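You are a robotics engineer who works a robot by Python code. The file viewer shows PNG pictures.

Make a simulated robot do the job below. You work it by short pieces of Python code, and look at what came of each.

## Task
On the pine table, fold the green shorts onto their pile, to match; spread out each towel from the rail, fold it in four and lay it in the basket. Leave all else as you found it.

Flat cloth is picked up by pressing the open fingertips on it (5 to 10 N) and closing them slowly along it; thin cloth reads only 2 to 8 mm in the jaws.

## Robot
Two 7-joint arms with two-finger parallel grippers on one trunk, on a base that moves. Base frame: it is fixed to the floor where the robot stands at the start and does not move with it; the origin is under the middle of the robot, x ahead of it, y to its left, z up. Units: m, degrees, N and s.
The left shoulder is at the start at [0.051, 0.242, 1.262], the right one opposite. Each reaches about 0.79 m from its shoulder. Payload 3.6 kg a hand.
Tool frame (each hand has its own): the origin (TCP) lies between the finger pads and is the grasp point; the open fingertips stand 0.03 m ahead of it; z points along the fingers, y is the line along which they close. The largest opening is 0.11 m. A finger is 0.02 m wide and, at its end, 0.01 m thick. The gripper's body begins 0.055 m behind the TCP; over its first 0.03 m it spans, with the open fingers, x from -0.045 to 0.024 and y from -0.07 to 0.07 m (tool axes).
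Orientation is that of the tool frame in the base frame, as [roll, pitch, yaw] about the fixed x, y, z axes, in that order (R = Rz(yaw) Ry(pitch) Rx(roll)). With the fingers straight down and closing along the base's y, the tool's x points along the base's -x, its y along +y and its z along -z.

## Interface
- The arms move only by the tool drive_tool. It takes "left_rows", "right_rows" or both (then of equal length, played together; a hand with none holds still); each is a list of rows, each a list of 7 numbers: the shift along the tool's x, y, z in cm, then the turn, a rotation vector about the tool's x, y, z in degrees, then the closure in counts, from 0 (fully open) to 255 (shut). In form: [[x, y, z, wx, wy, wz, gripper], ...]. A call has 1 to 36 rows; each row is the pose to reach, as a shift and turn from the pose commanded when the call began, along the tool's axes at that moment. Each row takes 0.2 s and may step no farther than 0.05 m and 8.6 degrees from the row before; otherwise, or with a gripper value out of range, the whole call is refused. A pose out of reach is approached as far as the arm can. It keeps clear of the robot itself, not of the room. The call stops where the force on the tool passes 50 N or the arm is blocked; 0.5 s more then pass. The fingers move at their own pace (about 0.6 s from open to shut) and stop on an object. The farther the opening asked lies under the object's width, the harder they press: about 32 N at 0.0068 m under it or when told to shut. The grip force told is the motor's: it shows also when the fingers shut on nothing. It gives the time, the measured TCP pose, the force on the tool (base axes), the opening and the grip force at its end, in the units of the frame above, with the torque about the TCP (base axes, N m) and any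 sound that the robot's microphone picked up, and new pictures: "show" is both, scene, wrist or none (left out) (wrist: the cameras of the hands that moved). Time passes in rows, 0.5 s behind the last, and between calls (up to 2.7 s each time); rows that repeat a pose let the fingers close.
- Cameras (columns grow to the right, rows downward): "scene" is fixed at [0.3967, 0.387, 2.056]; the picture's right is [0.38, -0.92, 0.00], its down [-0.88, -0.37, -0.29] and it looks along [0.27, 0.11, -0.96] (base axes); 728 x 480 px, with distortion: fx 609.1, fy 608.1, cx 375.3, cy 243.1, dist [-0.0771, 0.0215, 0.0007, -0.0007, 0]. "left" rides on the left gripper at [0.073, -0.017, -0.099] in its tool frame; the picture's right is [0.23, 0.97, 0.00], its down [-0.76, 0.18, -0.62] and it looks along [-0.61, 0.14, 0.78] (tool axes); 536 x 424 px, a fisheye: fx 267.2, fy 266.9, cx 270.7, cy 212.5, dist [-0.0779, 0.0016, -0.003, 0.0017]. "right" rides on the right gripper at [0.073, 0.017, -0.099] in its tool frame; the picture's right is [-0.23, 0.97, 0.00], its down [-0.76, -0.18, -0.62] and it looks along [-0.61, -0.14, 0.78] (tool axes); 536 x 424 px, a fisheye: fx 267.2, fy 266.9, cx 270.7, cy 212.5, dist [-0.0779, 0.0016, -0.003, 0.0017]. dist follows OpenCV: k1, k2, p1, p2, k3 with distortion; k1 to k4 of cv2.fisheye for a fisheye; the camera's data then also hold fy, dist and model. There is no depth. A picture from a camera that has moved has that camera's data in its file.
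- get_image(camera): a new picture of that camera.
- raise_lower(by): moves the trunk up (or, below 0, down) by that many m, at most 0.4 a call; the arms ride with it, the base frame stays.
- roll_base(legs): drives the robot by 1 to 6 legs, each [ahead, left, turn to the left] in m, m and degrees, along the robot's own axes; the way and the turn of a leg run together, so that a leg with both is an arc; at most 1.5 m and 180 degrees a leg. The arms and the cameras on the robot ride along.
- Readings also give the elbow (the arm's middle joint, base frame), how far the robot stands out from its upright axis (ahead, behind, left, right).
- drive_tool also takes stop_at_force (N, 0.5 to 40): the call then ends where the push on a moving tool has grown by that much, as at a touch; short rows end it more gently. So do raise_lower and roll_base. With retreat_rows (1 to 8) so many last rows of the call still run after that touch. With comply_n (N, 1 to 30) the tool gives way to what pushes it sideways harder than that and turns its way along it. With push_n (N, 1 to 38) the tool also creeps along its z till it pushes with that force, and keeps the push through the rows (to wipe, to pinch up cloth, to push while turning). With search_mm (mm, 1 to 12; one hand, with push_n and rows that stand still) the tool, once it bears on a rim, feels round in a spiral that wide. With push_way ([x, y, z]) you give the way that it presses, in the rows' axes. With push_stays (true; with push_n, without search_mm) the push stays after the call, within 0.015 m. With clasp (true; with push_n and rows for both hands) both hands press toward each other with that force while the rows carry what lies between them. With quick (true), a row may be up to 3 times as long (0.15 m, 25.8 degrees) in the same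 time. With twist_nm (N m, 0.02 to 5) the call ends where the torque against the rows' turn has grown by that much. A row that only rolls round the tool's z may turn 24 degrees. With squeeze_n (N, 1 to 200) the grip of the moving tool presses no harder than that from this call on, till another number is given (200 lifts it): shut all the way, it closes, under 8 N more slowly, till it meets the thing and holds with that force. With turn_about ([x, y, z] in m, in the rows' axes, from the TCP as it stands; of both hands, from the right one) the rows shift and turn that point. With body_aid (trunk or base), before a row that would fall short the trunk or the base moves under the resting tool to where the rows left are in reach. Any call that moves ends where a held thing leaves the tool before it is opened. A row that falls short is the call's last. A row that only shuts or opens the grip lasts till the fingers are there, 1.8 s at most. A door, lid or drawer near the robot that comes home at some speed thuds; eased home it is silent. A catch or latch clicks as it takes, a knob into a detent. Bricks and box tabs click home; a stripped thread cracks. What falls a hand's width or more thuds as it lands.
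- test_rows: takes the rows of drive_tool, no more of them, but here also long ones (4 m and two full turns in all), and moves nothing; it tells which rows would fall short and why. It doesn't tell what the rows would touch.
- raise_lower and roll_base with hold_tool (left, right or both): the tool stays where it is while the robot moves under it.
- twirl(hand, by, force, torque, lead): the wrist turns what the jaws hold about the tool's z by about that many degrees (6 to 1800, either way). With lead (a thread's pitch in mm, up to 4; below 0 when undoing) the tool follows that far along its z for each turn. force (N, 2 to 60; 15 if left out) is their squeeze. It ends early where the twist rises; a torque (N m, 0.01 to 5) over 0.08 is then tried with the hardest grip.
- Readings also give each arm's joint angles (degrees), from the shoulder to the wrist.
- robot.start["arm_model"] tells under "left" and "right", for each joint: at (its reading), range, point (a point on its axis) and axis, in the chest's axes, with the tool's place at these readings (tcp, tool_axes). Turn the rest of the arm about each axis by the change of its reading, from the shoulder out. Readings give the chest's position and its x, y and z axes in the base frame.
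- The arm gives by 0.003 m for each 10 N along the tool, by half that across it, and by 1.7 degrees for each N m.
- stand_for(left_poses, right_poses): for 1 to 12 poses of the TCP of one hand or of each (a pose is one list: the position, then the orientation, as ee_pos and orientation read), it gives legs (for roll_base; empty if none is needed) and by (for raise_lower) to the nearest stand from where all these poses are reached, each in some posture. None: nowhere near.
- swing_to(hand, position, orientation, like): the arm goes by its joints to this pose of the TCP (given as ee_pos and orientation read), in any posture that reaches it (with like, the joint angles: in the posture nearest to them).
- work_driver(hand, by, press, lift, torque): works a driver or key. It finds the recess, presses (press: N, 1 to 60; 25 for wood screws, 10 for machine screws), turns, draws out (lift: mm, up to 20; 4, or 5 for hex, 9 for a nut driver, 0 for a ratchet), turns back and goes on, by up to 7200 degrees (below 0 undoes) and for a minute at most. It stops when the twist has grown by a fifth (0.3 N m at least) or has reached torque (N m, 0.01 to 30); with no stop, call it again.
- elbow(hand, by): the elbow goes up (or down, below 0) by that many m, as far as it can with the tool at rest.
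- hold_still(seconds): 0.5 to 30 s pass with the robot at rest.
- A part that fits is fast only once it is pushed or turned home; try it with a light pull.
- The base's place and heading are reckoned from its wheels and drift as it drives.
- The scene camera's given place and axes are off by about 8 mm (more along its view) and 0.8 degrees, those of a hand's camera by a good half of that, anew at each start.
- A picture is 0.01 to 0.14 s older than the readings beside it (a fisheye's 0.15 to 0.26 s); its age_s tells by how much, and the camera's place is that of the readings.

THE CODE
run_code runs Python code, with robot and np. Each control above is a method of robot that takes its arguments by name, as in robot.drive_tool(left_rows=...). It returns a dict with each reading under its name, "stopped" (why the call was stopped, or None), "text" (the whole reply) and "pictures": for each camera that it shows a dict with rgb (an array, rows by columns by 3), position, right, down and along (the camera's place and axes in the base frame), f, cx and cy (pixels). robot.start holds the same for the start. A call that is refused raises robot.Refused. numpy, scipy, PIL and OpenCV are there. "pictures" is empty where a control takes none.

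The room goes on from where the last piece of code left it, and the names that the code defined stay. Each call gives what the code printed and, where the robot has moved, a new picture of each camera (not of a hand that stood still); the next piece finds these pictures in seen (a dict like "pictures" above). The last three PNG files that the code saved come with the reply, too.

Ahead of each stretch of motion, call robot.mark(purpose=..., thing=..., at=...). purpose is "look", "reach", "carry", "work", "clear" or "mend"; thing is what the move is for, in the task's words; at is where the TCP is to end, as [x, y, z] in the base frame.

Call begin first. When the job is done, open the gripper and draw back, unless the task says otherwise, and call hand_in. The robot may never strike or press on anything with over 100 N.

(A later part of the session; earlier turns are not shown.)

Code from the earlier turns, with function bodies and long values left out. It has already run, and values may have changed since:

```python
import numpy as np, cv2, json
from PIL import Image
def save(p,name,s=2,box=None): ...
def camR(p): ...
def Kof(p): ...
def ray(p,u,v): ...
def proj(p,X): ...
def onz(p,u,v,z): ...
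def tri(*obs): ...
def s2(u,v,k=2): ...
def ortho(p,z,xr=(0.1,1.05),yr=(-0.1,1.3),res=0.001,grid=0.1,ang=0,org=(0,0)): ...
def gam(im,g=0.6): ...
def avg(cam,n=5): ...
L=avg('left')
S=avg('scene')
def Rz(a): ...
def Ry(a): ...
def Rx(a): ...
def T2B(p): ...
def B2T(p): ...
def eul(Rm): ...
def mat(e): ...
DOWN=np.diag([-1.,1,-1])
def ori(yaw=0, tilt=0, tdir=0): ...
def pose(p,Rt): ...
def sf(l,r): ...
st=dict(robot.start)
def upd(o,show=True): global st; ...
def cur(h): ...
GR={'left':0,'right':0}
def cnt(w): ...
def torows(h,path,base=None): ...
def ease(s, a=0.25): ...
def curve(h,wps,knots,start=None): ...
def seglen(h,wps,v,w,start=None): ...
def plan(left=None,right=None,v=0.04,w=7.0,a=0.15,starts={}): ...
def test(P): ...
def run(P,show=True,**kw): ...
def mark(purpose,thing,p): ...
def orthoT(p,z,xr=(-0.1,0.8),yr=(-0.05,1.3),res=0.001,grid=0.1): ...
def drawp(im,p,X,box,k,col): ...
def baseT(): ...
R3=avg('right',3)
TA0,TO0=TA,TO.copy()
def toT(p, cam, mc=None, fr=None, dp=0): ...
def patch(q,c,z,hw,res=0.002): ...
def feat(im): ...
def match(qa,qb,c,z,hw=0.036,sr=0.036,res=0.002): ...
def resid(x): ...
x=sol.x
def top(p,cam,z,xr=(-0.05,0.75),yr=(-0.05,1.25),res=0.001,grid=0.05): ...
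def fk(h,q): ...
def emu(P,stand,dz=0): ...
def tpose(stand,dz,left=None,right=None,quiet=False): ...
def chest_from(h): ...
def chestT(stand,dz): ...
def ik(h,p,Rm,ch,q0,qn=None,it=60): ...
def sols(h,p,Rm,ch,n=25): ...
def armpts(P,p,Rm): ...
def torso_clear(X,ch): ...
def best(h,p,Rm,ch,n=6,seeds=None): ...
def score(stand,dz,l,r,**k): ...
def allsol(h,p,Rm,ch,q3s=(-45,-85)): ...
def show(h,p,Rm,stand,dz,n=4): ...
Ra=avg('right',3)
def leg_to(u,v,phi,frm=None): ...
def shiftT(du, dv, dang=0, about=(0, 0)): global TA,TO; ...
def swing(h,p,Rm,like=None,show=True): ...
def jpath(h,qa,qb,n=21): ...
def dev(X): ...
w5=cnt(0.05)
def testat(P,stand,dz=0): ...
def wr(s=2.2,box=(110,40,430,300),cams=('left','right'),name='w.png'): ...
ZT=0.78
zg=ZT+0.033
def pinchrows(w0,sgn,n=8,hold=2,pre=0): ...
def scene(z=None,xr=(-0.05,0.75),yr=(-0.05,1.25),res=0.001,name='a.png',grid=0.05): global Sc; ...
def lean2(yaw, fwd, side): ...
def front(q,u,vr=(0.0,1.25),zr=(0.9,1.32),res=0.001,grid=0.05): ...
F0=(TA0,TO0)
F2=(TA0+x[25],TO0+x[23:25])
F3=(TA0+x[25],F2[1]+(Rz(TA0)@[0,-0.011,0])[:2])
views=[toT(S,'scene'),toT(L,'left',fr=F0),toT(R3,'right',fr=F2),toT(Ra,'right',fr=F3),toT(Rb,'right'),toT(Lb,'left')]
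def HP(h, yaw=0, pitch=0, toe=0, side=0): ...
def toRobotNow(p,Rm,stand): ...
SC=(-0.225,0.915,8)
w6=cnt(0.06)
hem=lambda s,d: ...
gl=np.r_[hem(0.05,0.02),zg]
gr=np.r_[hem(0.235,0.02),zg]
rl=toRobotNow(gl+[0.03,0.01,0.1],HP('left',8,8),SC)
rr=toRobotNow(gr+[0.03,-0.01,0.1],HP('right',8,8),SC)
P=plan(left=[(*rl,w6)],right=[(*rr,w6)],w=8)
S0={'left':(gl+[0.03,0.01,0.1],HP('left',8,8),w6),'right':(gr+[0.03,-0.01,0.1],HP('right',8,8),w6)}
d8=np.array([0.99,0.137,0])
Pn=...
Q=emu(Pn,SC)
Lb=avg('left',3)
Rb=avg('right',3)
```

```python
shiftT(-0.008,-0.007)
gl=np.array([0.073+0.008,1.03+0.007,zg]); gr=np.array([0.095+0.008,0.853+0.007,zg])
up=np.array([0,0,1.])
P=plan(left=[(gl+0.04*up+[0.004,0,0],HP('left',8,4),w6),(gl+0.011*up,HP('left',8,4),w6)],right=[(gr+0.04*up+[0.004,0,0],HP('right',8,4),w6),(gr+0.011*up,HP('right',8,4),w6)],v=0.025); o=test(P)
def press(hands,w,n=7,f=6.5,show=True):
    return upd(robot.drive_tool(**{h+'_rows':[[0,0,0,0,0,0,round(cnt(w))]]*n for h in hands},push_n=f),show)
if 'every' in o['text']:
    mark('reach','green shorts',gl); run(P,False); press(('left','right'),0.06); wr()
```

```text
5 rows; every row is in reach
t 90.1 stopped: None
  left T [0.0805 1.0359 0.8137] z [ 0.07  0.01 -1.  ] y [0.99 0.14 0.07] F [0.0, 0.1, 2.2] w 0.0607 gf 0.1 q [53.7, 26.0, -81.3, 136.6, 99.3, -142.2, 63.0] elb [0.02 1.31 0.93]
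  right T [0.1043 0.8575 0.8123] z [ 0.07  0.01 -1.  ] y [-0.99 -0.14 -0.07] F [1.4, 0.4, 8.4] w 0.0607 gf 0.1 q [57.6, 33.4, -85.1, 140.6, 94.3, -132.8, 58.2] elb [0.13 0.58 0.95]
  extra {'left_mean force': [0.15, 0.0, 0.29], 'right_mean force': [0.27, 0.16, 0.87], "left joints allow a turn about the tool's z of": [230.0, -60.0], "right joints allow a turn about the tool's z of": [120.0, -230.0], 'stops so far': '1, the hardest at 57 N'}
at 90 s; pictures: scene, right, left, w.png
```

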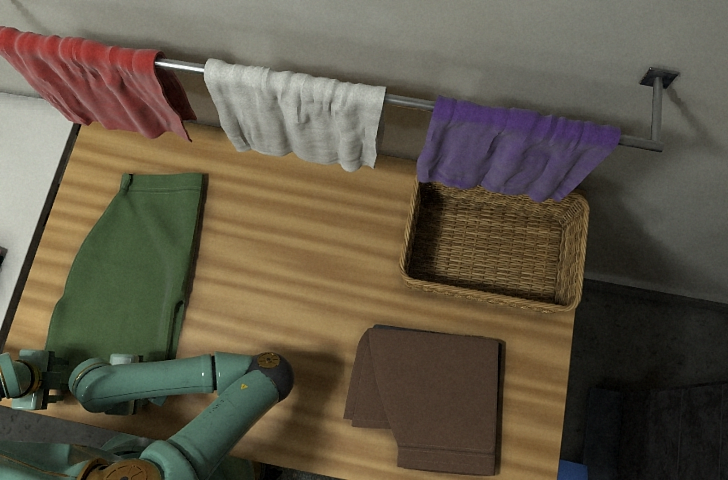

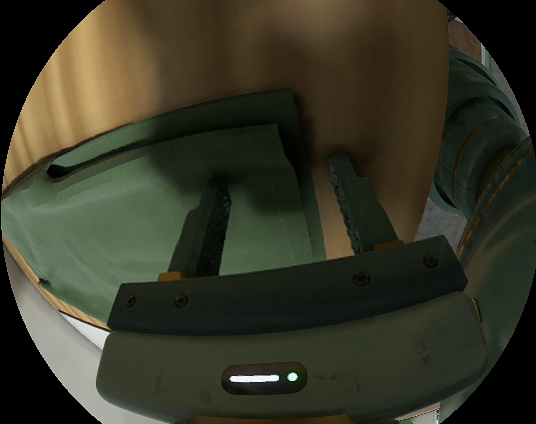

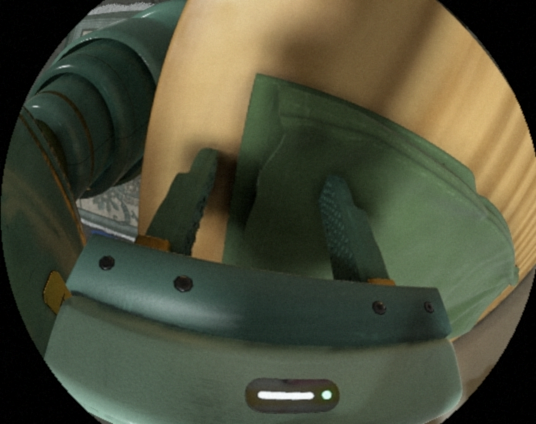

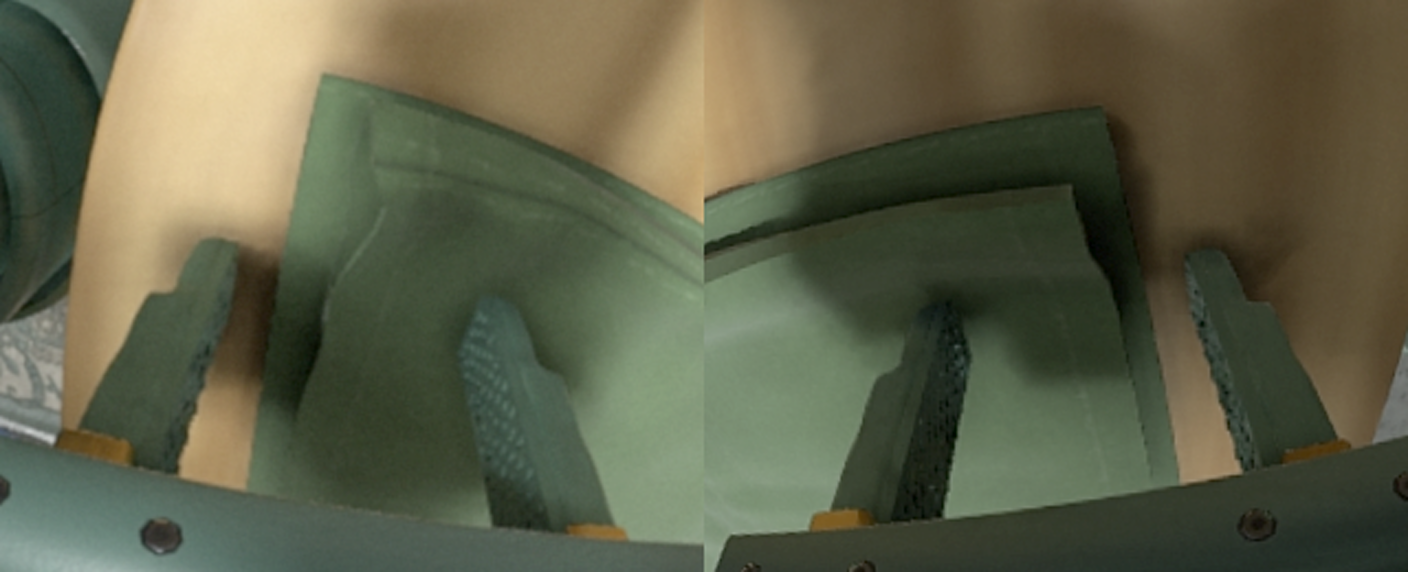

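```python
def gather(sg,w0,w1=0.014,n=8,pre=2,f=6.5,k=1.0,show=True):
    R={}
    for h,s in sg.items():
        rows=[[0,0,0,0,0,0,round(cnt(w0))]]*pre
        for i in range(1,n+1):
            w=w0+(w1-w0)*i/n; rows.append([0,s*k*100*(w0-w)/2,0,0,0,0,round(cnt(w))])
        R[h+'_rows']=rows; GR[h]=cnt(w1)
    return upd(robot.drive_tool(**R,push_n=f),show)
def clamp(hands,dz=0.0025,n=3):
    return {h:[(cur(h)[0]+[0,0,dz],cur(h)[1],255)]*n for h in hands}
def cat(*Ps): return {h:sum([list(P[h]) for P in Ps],[]) for h in Ps[0]}
def ends(P): return {h:x[-1] for h,x in P.items()}
BH=('left','right')
mark('work','green shorts',gl+0.023*d8+0.05*up)
o=gather({'left':1,'right':-1},0.06)
if not o['stopped']:
    C_=clamp(BH); E=ends(C_)
    P=plan(**{h:[(E[h][0]+0.012*d8+0.05*up,HP(h,8,8))] for h in BH},starts=E,v=0.02)
    run(cat(C_,P)); wr(2.0,(60,0,480,300))
```

```text
t 93.1 stopped: stopped in row 10 (left hand): the held thing left the tool; the commanded pose is now the measured one
  left T [0.1025 1.0391 0.8169] z [ 0.07 -0.   -1.  ] y [0.99 0.14 0.07] F [0.3, -1.2, 0.9] w 0.0142 gf 1.2 q [54.4, 26.5, -77.9, 134.1, 99.5, -140.2, 57.7] elb [0.02 1.31 0.93]
  right T [0.1256 0.8608 0.8147] z [ 0.06  0.02 -1.  ] y [-0.99 -0.14 -0.06] F [-0.6, 0.4, 1.2] w 0.0125 gf 2.6 q [58.2, 34.1, -81.8, 137.9, 94.7, -130.0, 52.6] elb [0.13 0.57 0.96]
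  extra {"left joints allow a turn about the tool's z of": [230.0, -120.0], "right joints allow a turn about the tool's z of": [120.0, -230.0], 'stops so far': '1, the hardest at 57 N', 'stopped in row 10 (left hand)': 'the held thing left the tool; the commanded pose is now the measured one'}
at 93 s; pictures: scene, right, left
```

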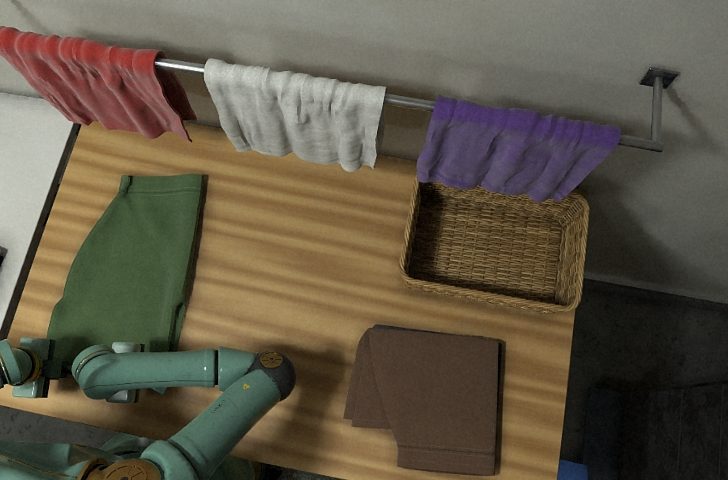

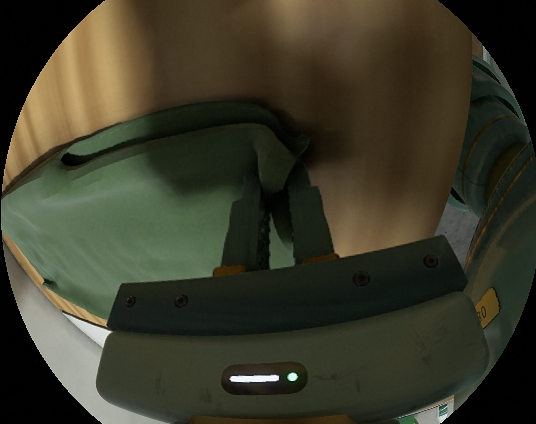

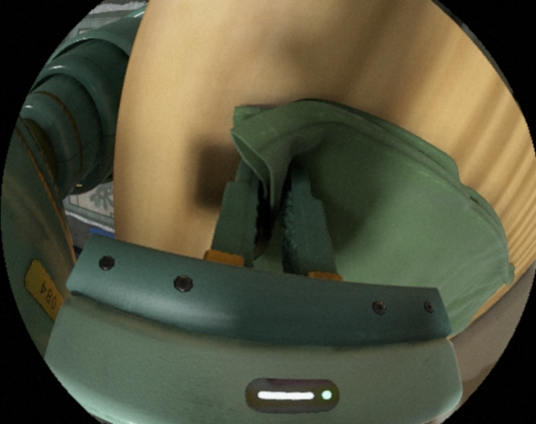

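```python
C_=clamp(BH,0.0,2); o=run(C_)
if not o['stopped']:
    P=plan(**{h:[(cur(h)[0]+0.012*d8+0.05*up,HP(h,8,8))] for h in BH},v=0.02)
    run(P)
wr(2.0,(60,0,480,300))
```

```text
t 98.5 stopped: None
  left T [0.1032 1.0392 0.8176] z [ 0.07 -0.   -1.  ] y [0.99 0.14 0.07] F [0.9, -1.7, 2.3] w 0.0083 gf 16.4 q [54.4, 26.5, -77.8, 134.2, 99.5, -140.1, 57.7] elb [0.02 1.31 0.93]
  right T [0.1259 0.8611 0.8149] z [ 0.06  0.02 -1.  ] y [-0.99 -0.14 -0.06] F [-0.7, 0.8, 1.0] w 0.0059 gf 32.2 q [58.5, 34.0, -81.9, 137.7, 95.1, -130.1, 52.8] elb [0.13 0.57 0.96]
  extra {'left_mean force': [0.81, -1.63, 2.15], 'right_mean force': [-0.65, 0.9, 0.99], "left joints allow a turn about the tool's z of": [230.0, -120.0], "right joints allow a turn about the tool's z of": [120.0, -230.0], 'stops so far': '1, the hardest at 57 N'}
t 99.8 stopped: None
  left T [0.1144 1.0399 0.8663] z [ 0.13  0.02 -0.99] y [0.98 0.13 0.13] F [0.1, -0.7, -0.4] w 0.0079 gf 16.3 q [68.1, 24.9, -81.4, 137.9, 110.9, -142.2, 68.6] elb [0.07 1.31 0.98]
  right T [0.1378 0.8622 0.864 ] z [ 0.14  0.02 -0.99] y [-0.98 -0.14 -0.14] F [-0.4, 0.4, -0.8] w 0.0056 gf 31.8 q [70.7, 32.7, -84.4, 142.5, 104.7, -133.5, 63.0] elb [0.17 0.58 1.  ]
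  extra {"left joints allow a turn about the tool's z of": [240.0, -80.0], "right joints allow a turn about the tool's z of": [120.0, -240.0], 'stops so far': '1, the hardest at 57 N'}
at 100 s; pictures: scene, right, left, w.png
```

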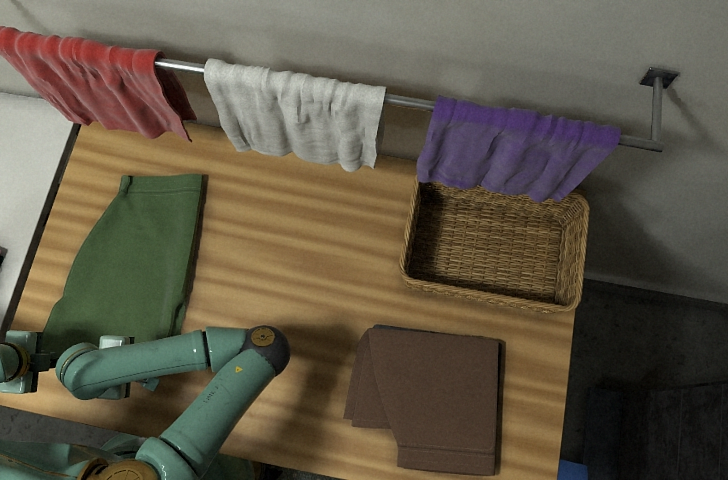

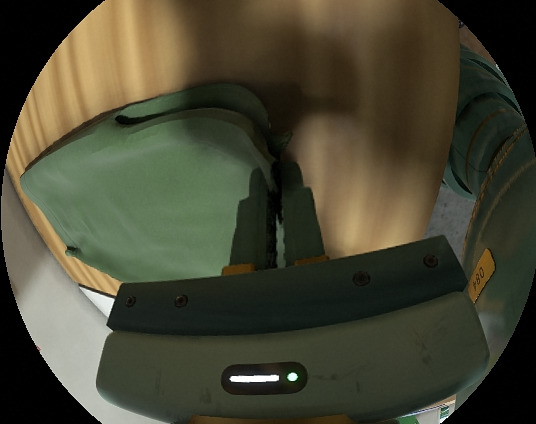

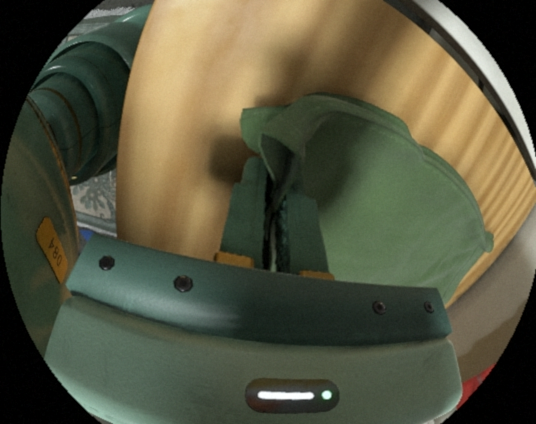

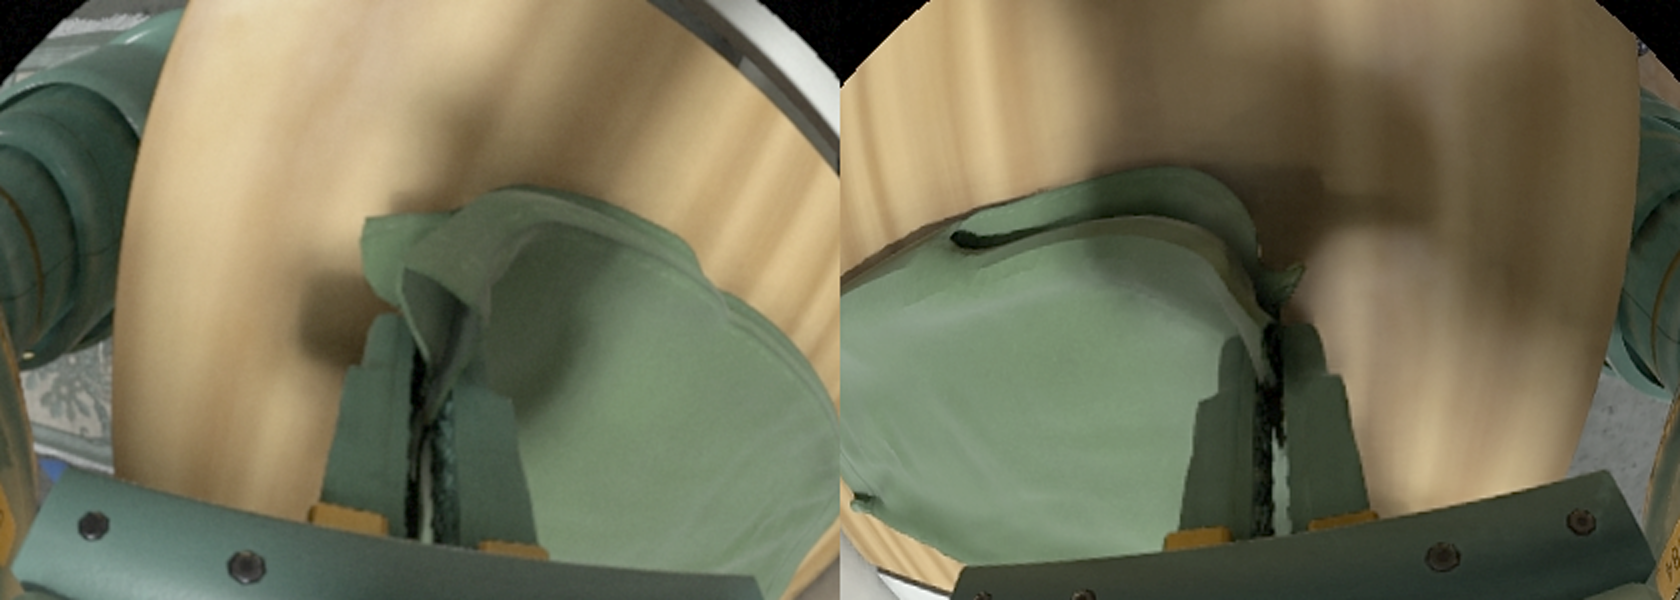

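```python
g0={'left':np.array([0.103,1.039,zg]),'right':np.array([0.126,0.861,zg])}
for pe in(6,10,14,18):
    P=plan(**{h:[(g0[h]+0.075*d8+0.125*up,HP(h,8,14)),(g0[h]+0.17*d8+0.15*up,HP(h,8,12)),(g0[h]+0.27*d8+0.095*up,HP(h,8,pe)),(g0[h]+0.338*d8+0.022*up,HP(h,8,pe))] for h in BH},v=0.03)
    o=test(P)
    if 'every' in o['text']: break
print(pe)
if 'every' in o['text']:
    mark('work','green shorts',g0['left']+0.338*d8+0.022*up); run(P); wr(2.0,(60,0,480,300)); scene()
```

```text
17 rows; every row is in reach
6
t 104.3 stopped: None
  left T [0.4388 1.0883 0.837 ] z [ 0.1   0.02 -0.99] y [0.98 0.14 0.11] F [-0.3, -2.3, 0.4] w 0.0079 gf 16.2 q [75.1, 2.9, -54.0, 52.6, 80.1, -112.1, -15.9] elb [0.13 1.2  1.02]
  right T [0.4603 0.9079 0.8356] z [ 0.1   0.01 -1.  ] y [-0.98 -0.14 -0.1 ] F [-0.7, 1.8, 0.0] w 0.0056 gf 32.0 q [73.1, 8.5, -53.2, 58.9, 82.7, -114.9, -14.6] elb [0.19 0.71 1.01]
  extra {"left joints allow a turn about the tool's z of": [140.0, -200.0], "right joints allow a turn about the tool's z of": [200.0, -140.0], 'stops so far': '1, the hardest at 57 N'}
at 104 s; pictures: scene, right, left, w.png, a.png
```

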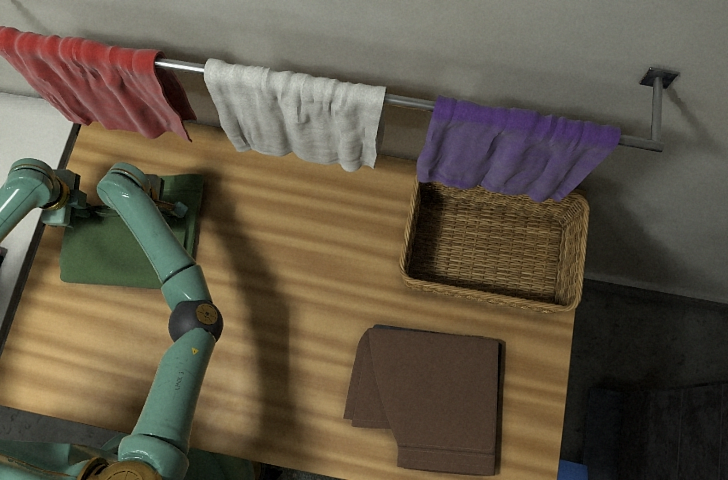

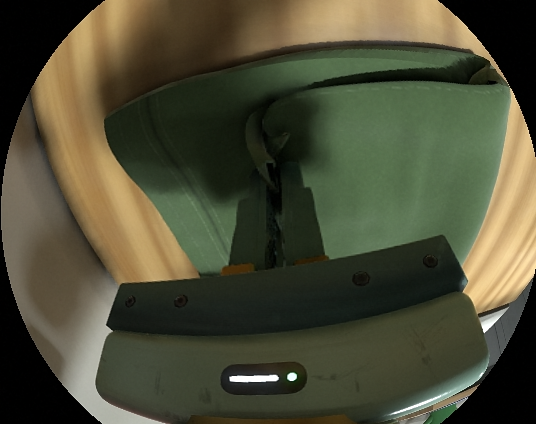

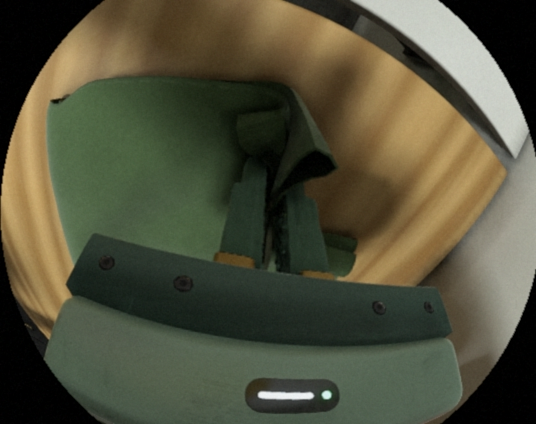

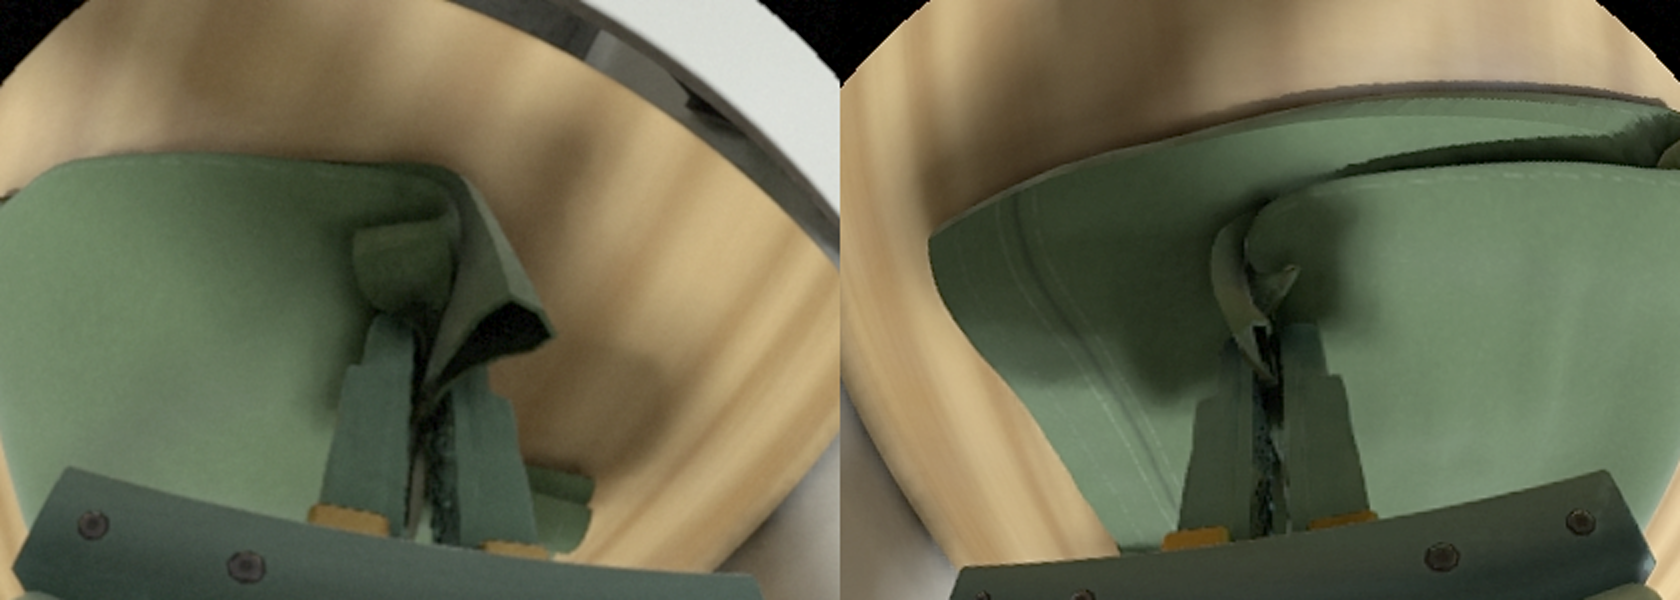

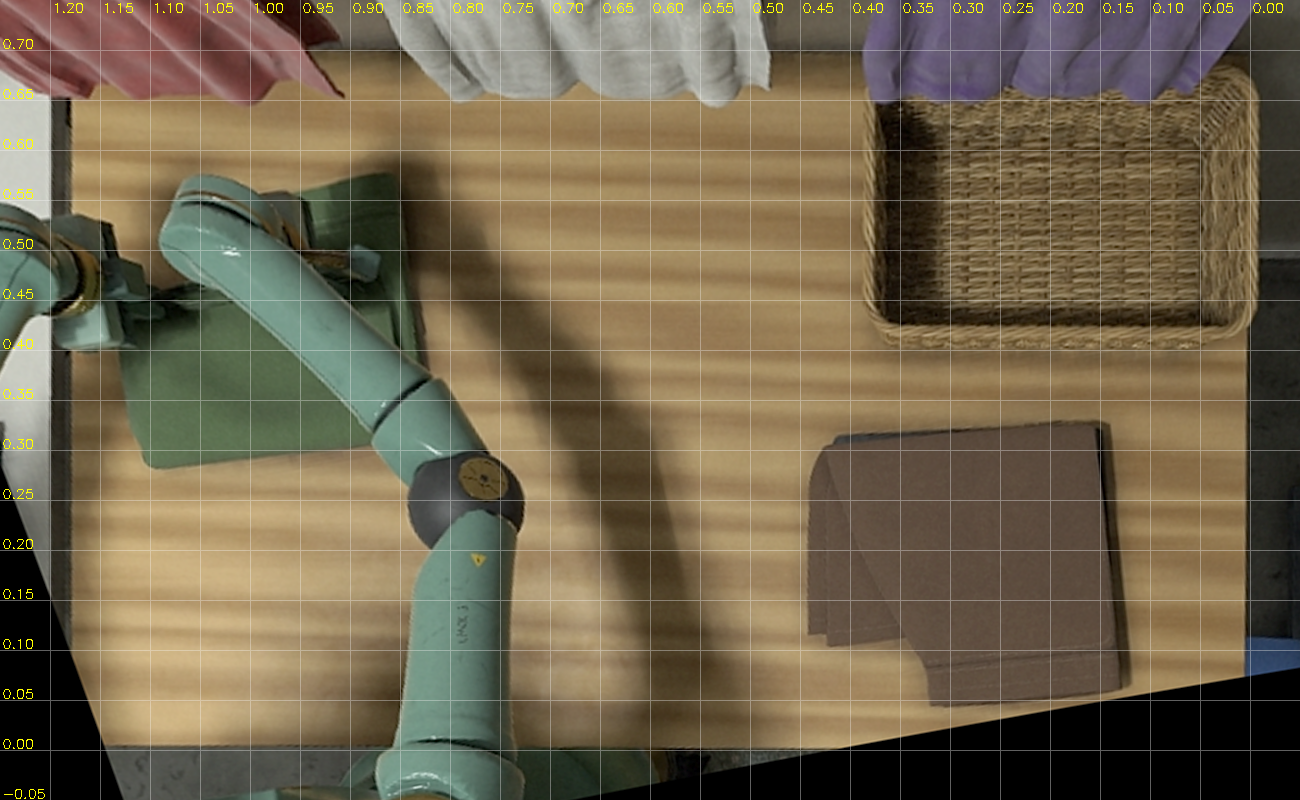

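```python
g1={'left':np.array([0.305,1.05,zg]),'right':np.array([0.323,0.872,zg])}
e={h:cur(h)[0] for h in BH}
P=plan(**{h:[(e[h]+0.008*d8-0.008*up,HP(h,8,0),255),(e[h]+0.012*d8-0.008*up,None,cnt(0.03)),(e[h]+0.035*d8+0.002*up,HP(h,8,5),cnt(0.04)),(e[h]+0.025*d8+0.06*up,HP(h,8,8),w6),(g1[h]+0.075*up,HP(h,8,4),w6)] for h in BH},v=0.022); o=test(P)
if 'every' in o['text']:
    mark('clear','green shorts',g1['left']+0.075*up); run(P); scene(); Lb=avg('left',3); Rb=avg('right',3)
    Image.fromarray(np.hstack([gam(top(p,c,ZT+0.008,(0.22,0.62),(0.78,1.18),0.00055,0.02),0.7) for p,c in((Lb,'left'),(Rb,'right'))])).save('b.png')
```

```text
16 rows; left hand would fall short: row 2, 3, 4, 5, 6 (row 2: the arm is stretched; short by 0.007 m and 4.0 degrees; another posture of the arm reaches the last pose; with body_aid the robot looks for a place from which the rows are in reach)
right hand would fall short: row 3, 4, 5 (row 3: the arm is stretched; short by 0.011 m and 1.0 degrees; another posture of the arm reaches the last pose; with body_aid the robot looks for a place from which the rows are in reach)
at 104 s; pictures: scene
```

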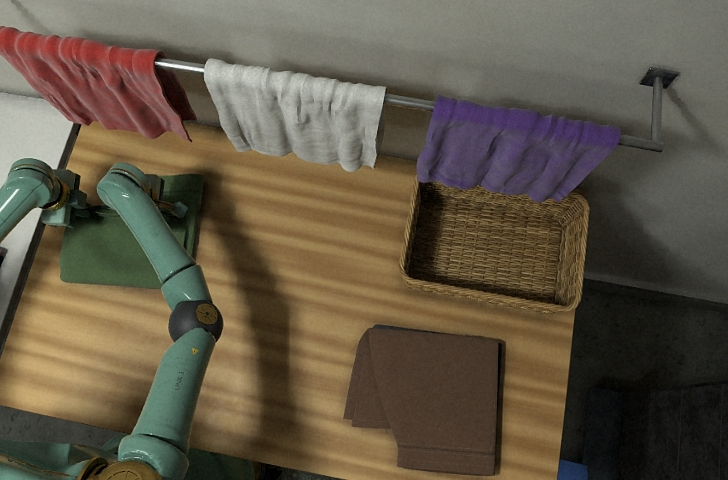

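```python
P=plan(**{h:[(e[h]+0.006*d8-0.008*up,HP(h,8,7),255),(e[h]+0.010*d8-0.008*up,HP(h,8,8),cnt(0.03)),(e[h]+0.04*d8+0.002*up,HP(h,8,17),cnt(0.04)),(e[h]+0.03*d8+0.06*up,HP(h,8,16),w6),(g1[h]+0.075*up,HP(h,8,4),w6)] for h in BH},v=0.022); o=test(P)
if 'every' in o['text']:
    mark('clear','green shorts',g1['left']+0.075*up); run(P); scene(); Lb=avg('left',3); Rb=avg('right',3)
    Image.fromarray(np.hstack([gam(top(p,c,ZT+0.008,(0.22,0.62),(0.78,1.18),0.00055,0.02),0.7) for p,c in((Lb,'left'),(Rb,'right'))])).save('b.png')
```

```text
16 rows; every row is in reach
t 108.7 stopped: None
  left T [0.3033 1.0488 0.8878] z [ 0.07  0.01 -1.  ] y [0.99 0.14 0.07] F [0.0, -0.1, -0.2] w 0.0601 gf 0.1 q [72.1, 16.5, -63.1, 97.8, 108.9, -136.6, 29.3] elb [0.1  1.27 1.  ]
  right T [0.3223 0.8715 0.8875] z [ 0.07  0.01 -1.  ] y [-0.99 -0.13 -0.07] F [0.1, 0.2, -0.2] w 0.0601 gf 0.0 q [71.1, 28.9, -62.2, 106.1, 110.9, -133.3, 25.7] elb [0.18 0.6  1.01]
  extra {"left joints allow a turn about the tool's z of": [200.0, -160.0], "right joints allow a turn about the tool's z of": [160.0, -200.0], 'stops so far': '1, the hardest at 57 N'}
at 109 s; pictures: scene, right, left, a.png, b.png
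```

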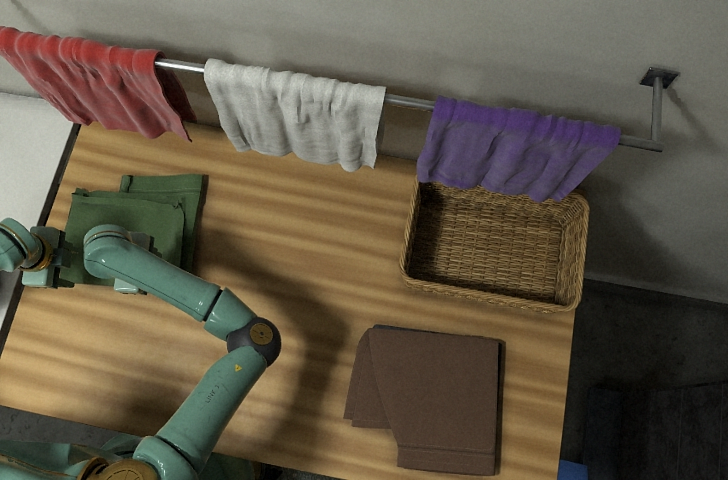

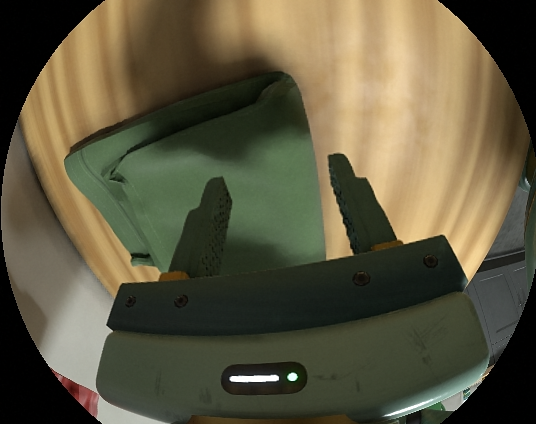

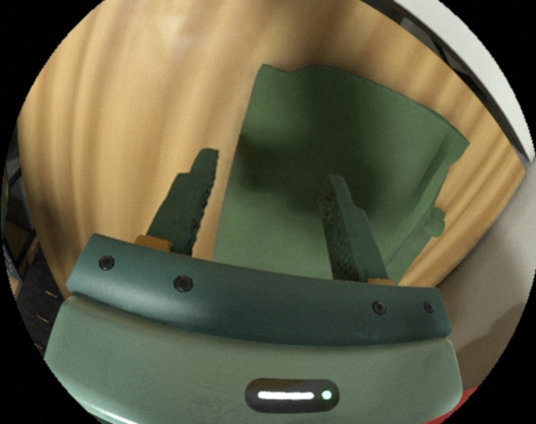

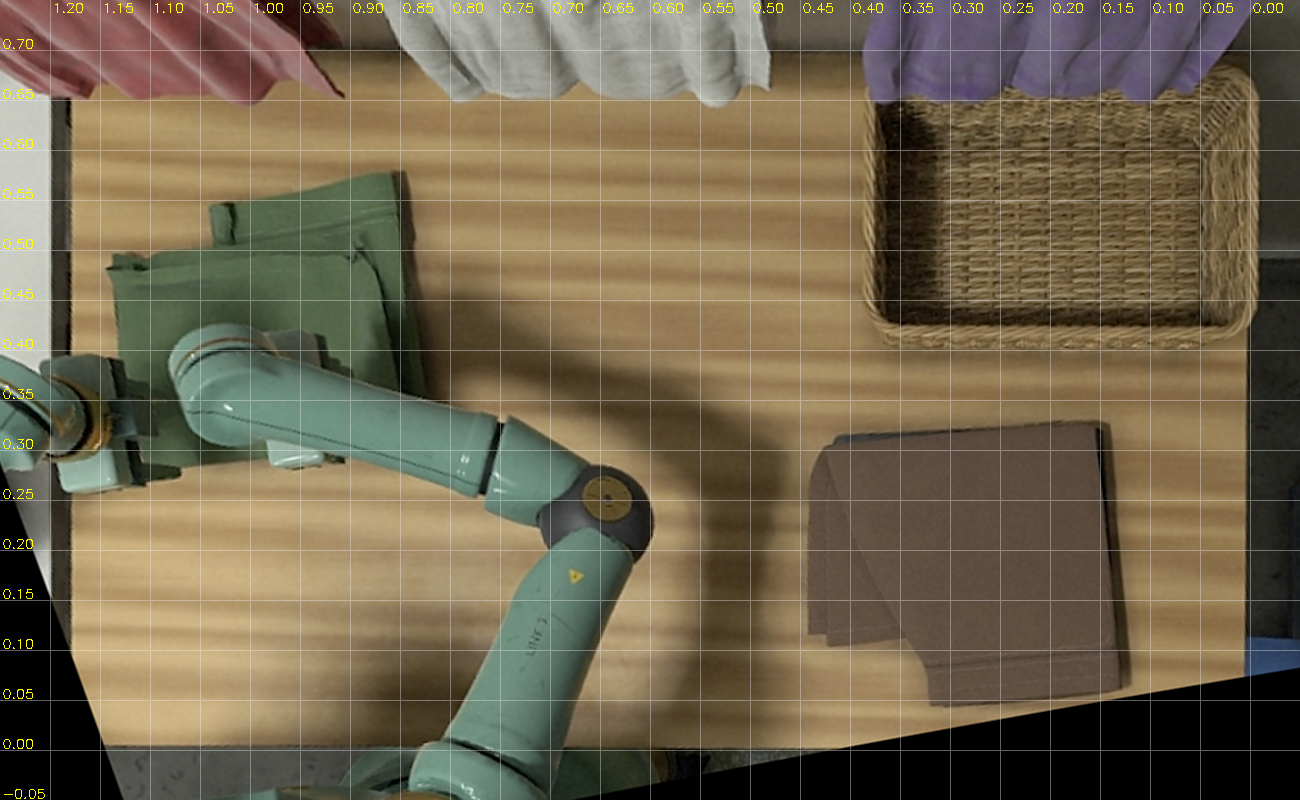

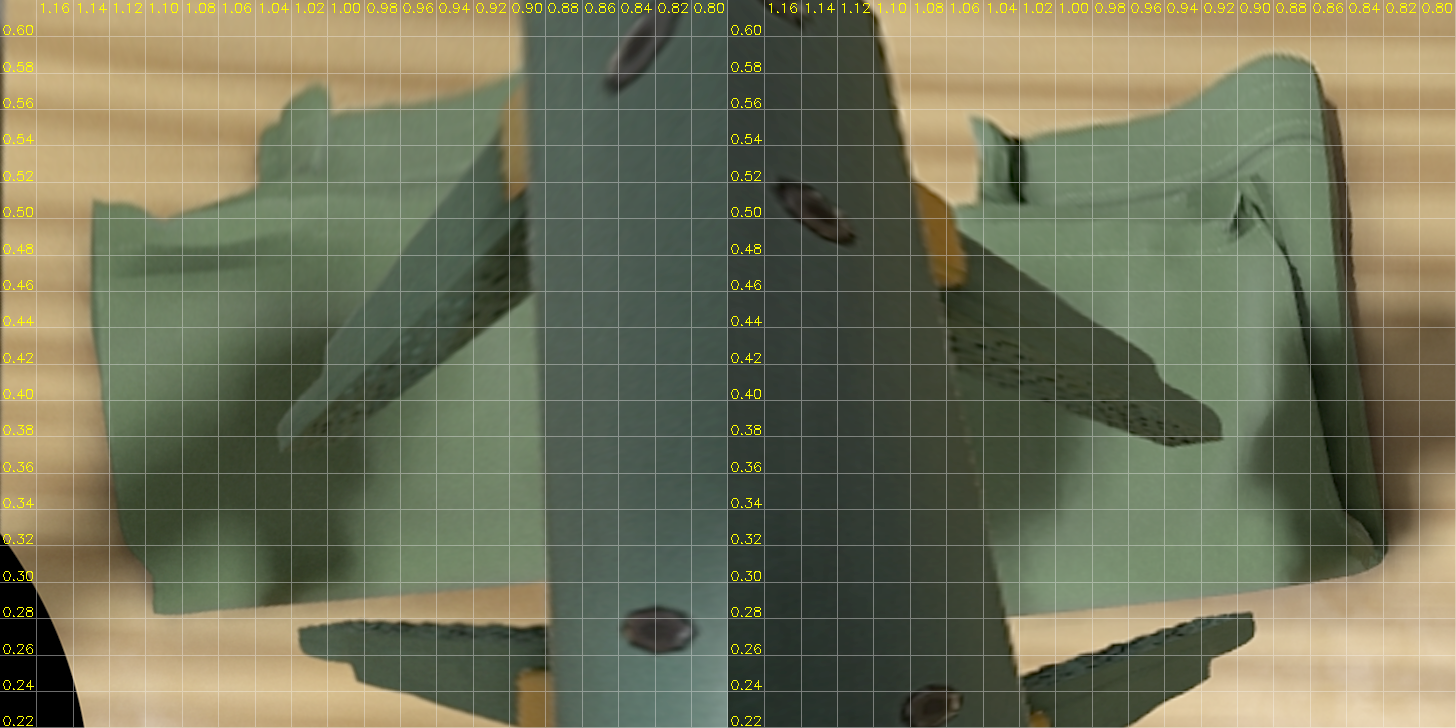

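```python
g1={'left':np.array([0.300,1.05,zg]),'right':np.array([0.312,0.875,zg])}
P=plan(**{h:[(g1[h]+0.012*up,HP(h,6,5),w5)] for h in BH},v=0.022); o=test(P)
mark('reach','green shorts',g1['left']); run(P,False); press(BH,0.05,6); wr(name='a.png')
mark('work','green shorts',g1['left']+0.015*d8)
o=gather({'left':1,'right':-1},0.05,0.022,n=6,pre=2); wr()
```

```text
4 rows; every row is in reach
t 112.2 stopped: None
  left T [0.3007 1.05   0.8186] z [ 0.09  0.01 -1.  ] y [0.99 0.1  0.09] F [0.1, -0.4, 3.7] w 0.0492 gf 0.1 q [60.7, 14.8, -60.0, 94.7, 91.6, -130.0, 15.9] elb [0.07 1.26 0.95]
  right T [0.3134 0.8753 0.8164] z [ 0.09  0.01 -1.  ] y [-0.99 -0.11 -0.09] F [0.0, -0.5, 4.0] w 0.0488 gf 0.0 q [59.0, 26.6, -59.9, 104.0, 93.6, -126.9, 18.5] elb [0.15 0.61 0.96]
  extra {'left_mean force': [0.16, -0.31, 2.07], 'right_mean force': [-0.17, 0.01, 1.94], "left joints allow a turn about the tool's z of": [180.0, -160.0], "right joints allow a turn about the tool's z of": [160.0, -180.0], 'stops so far': '1, the hardest at 57 N'}
t 117.0 stopped: stopped in row 8 (right hand): the held thing left the tool; the commanded pose is now the measured one
  left T [0.3132 1.0508 0.8198] z [ 0.09  0.01 -1.  ] y [0.99 0.1  0.09] F [-0.4, -0.7, 4.3] w 0.0218 gf 1.9 q [61.7, 13.6, -59.4, 91.3, 91.0, -129.3, 13.8] elb [0.08 1.25 0.96]
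  right T [0.3257 0.8764 0.8181] z [ 0.08  0.01 -1.  ] y [-0.99 -0.11 -0.09] F [-1.0, 0.4, 3.8] w 0.0208 gf 3.1 q [60.1, 25.7, -59.2, 100.9, 94.0, -126.3, 16.0] elb [0.15 0.61 0.96]
  extra {"left joints allow a turn about the tool's z of": [170.0, -170.0], "right joints allow a turn about the tool's z of": [160.0, -180.0], 'stops so far': '1, the hardest at 57 N', 'stopped in row 8 (right hand)': 'the held thing left the tool; the commanded pose is now the measured one'}
at 117 s; pictures: scene, right, left, a.png, w.png
```

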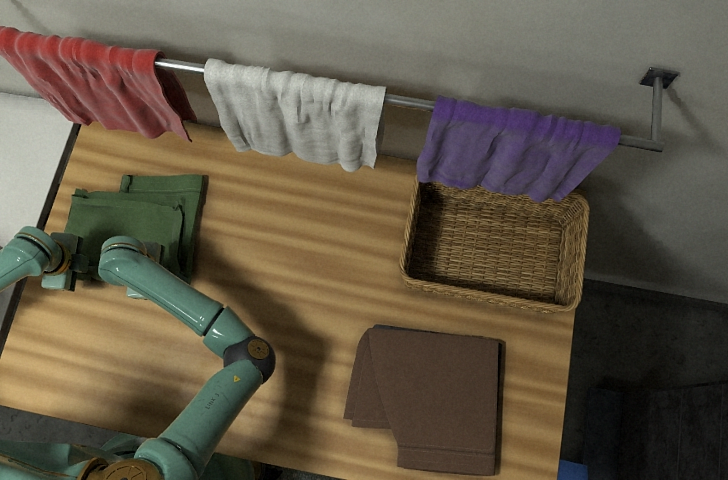

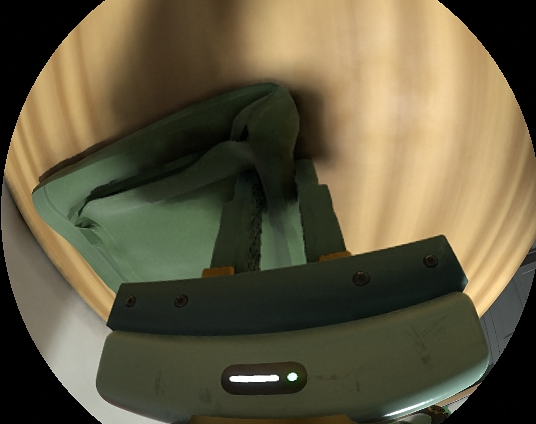

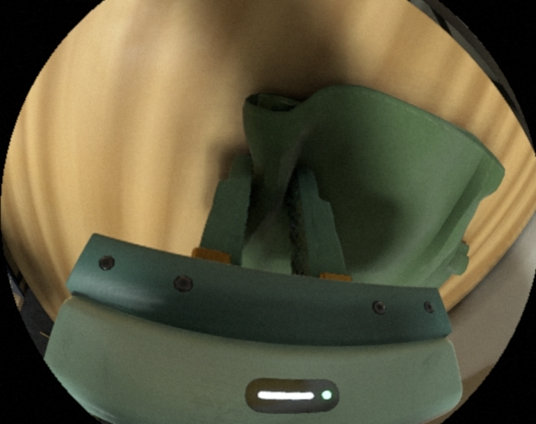

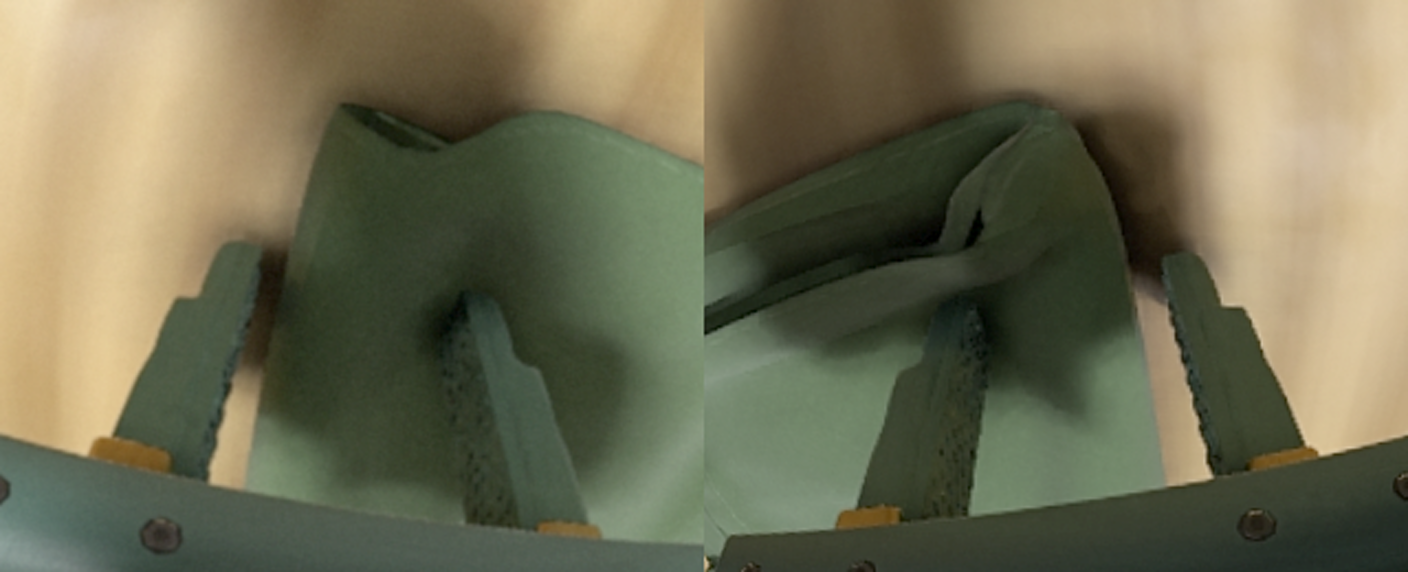

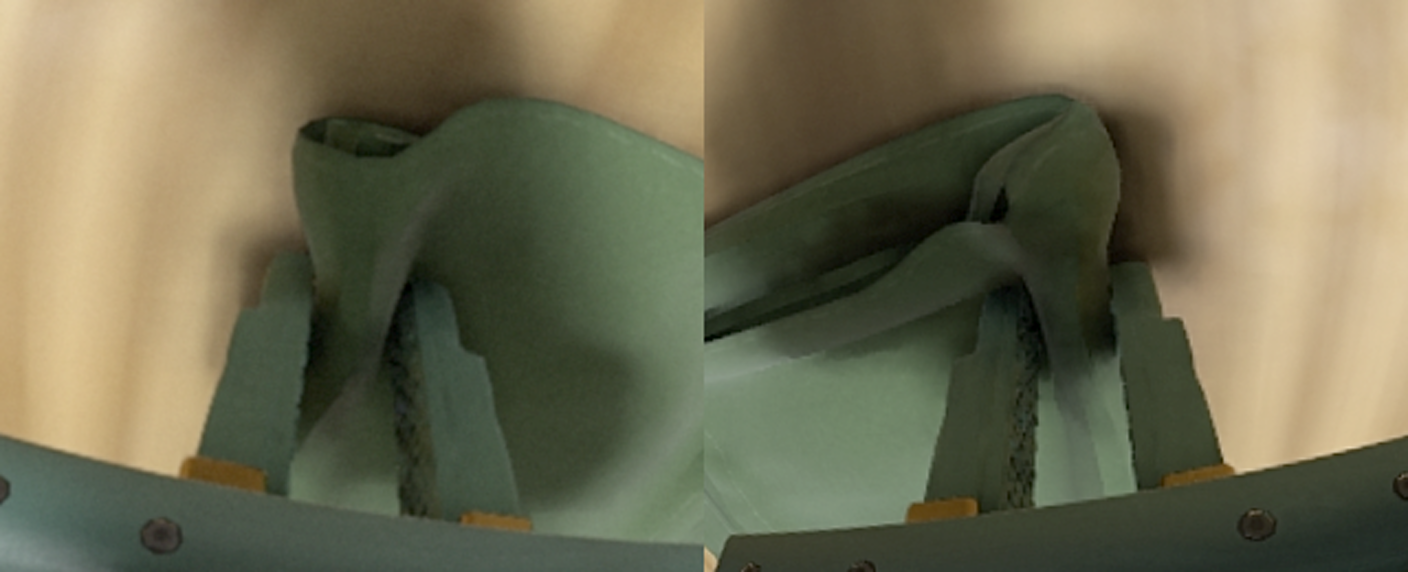

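```python
C_=clamp(BH,0.001,3); o=run(C_)
if not o['stopped']:
    e={h:cur(h)[0] for h in BH}
    P=plan(**{h:[(e[h]+0.02*d8+0.08*up,HP(h,6,8)),(e[h]+0.03*d8+0.2*up,HP(h,6,12)),(e[h]-0.06*d8+0.335*up,HP(h,6,15))] for h in BH},v=0.03); o=test(P)
    if 'every' in o['text']:
        mark('carry','green shorts',e['left']-0.06*d8+0.335*up); run(P)
wr(2.0,(60,0,480,300))
```

```text
t 118.2 stopped: None
  left T [0.313  1.0501 0.8219] z [ 0.09  0.01 -1.  ] y [0.99 0.11 0.09] F [-1.0, -1.8, 6.0] w 0.0119 gf 31.1 q [61.9, 13.6, -59.3, 91.3, 91.4, -129.3, 14.1] elb [0.08 1.25 0.96]
  right T [0.3246 0.8768 0.8204] z [ 0.09  0.02 -1.  ] y [-0.99 -0.11 -0.09] F [-1.8, 1.3, 7.1] w 0.0073 gf 27.9 q [60.2, 25.8, -59.3, 101.3, 94.0, -126.4, 16.3] elb [0.15 0.61 0.96]
  extra {'left_mean force': [-1.22, -2.01, 5.52], 'right_mean force': [-1.84, 1.12, 6.48], "left joints allow a turn about the tool's z of": [170.0, -170.0], "right joints allow a turn about the tool's z of": [160.0, -180.0], 'stops so far': '1, the hardest at 57 N'}
15 rows; every row is in reach
t 121.9 stopped: None
  left T [0.255  1.042  1.1543] z [ 0.25  0.03 -0.97] y [0.96 0.1  0.25] F [0.7, -1.6, -1.3] w 0.0092 gf 23.6 q [121.4, 21.3, -73.8, 105.5, 148.0, -133.7, 42.7] elb [0.1  1.3  1.25]
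  right T [0.2693 0.8679 1.1517] z [ 0.25  0.02 -0.97] y [-0.96 -0.1  -0.25] F [-0.6, 1.9, -1.6] w 0.0066 gf 25.3 q [123.6, 33.4, -75.6, 113.9, 150.9, -132.2, 43.8] elb [0.18 0.58 1.25]
  extra {"left joints allow a turn about the tool's z of": [230.0, -190.0], "right joints allow a turn about the tool's z of": [180.0, -230.0], 'stops so far': '1, the hardest at 57 N'}
at 125 s; pictures: scene, right, left, w.png
```

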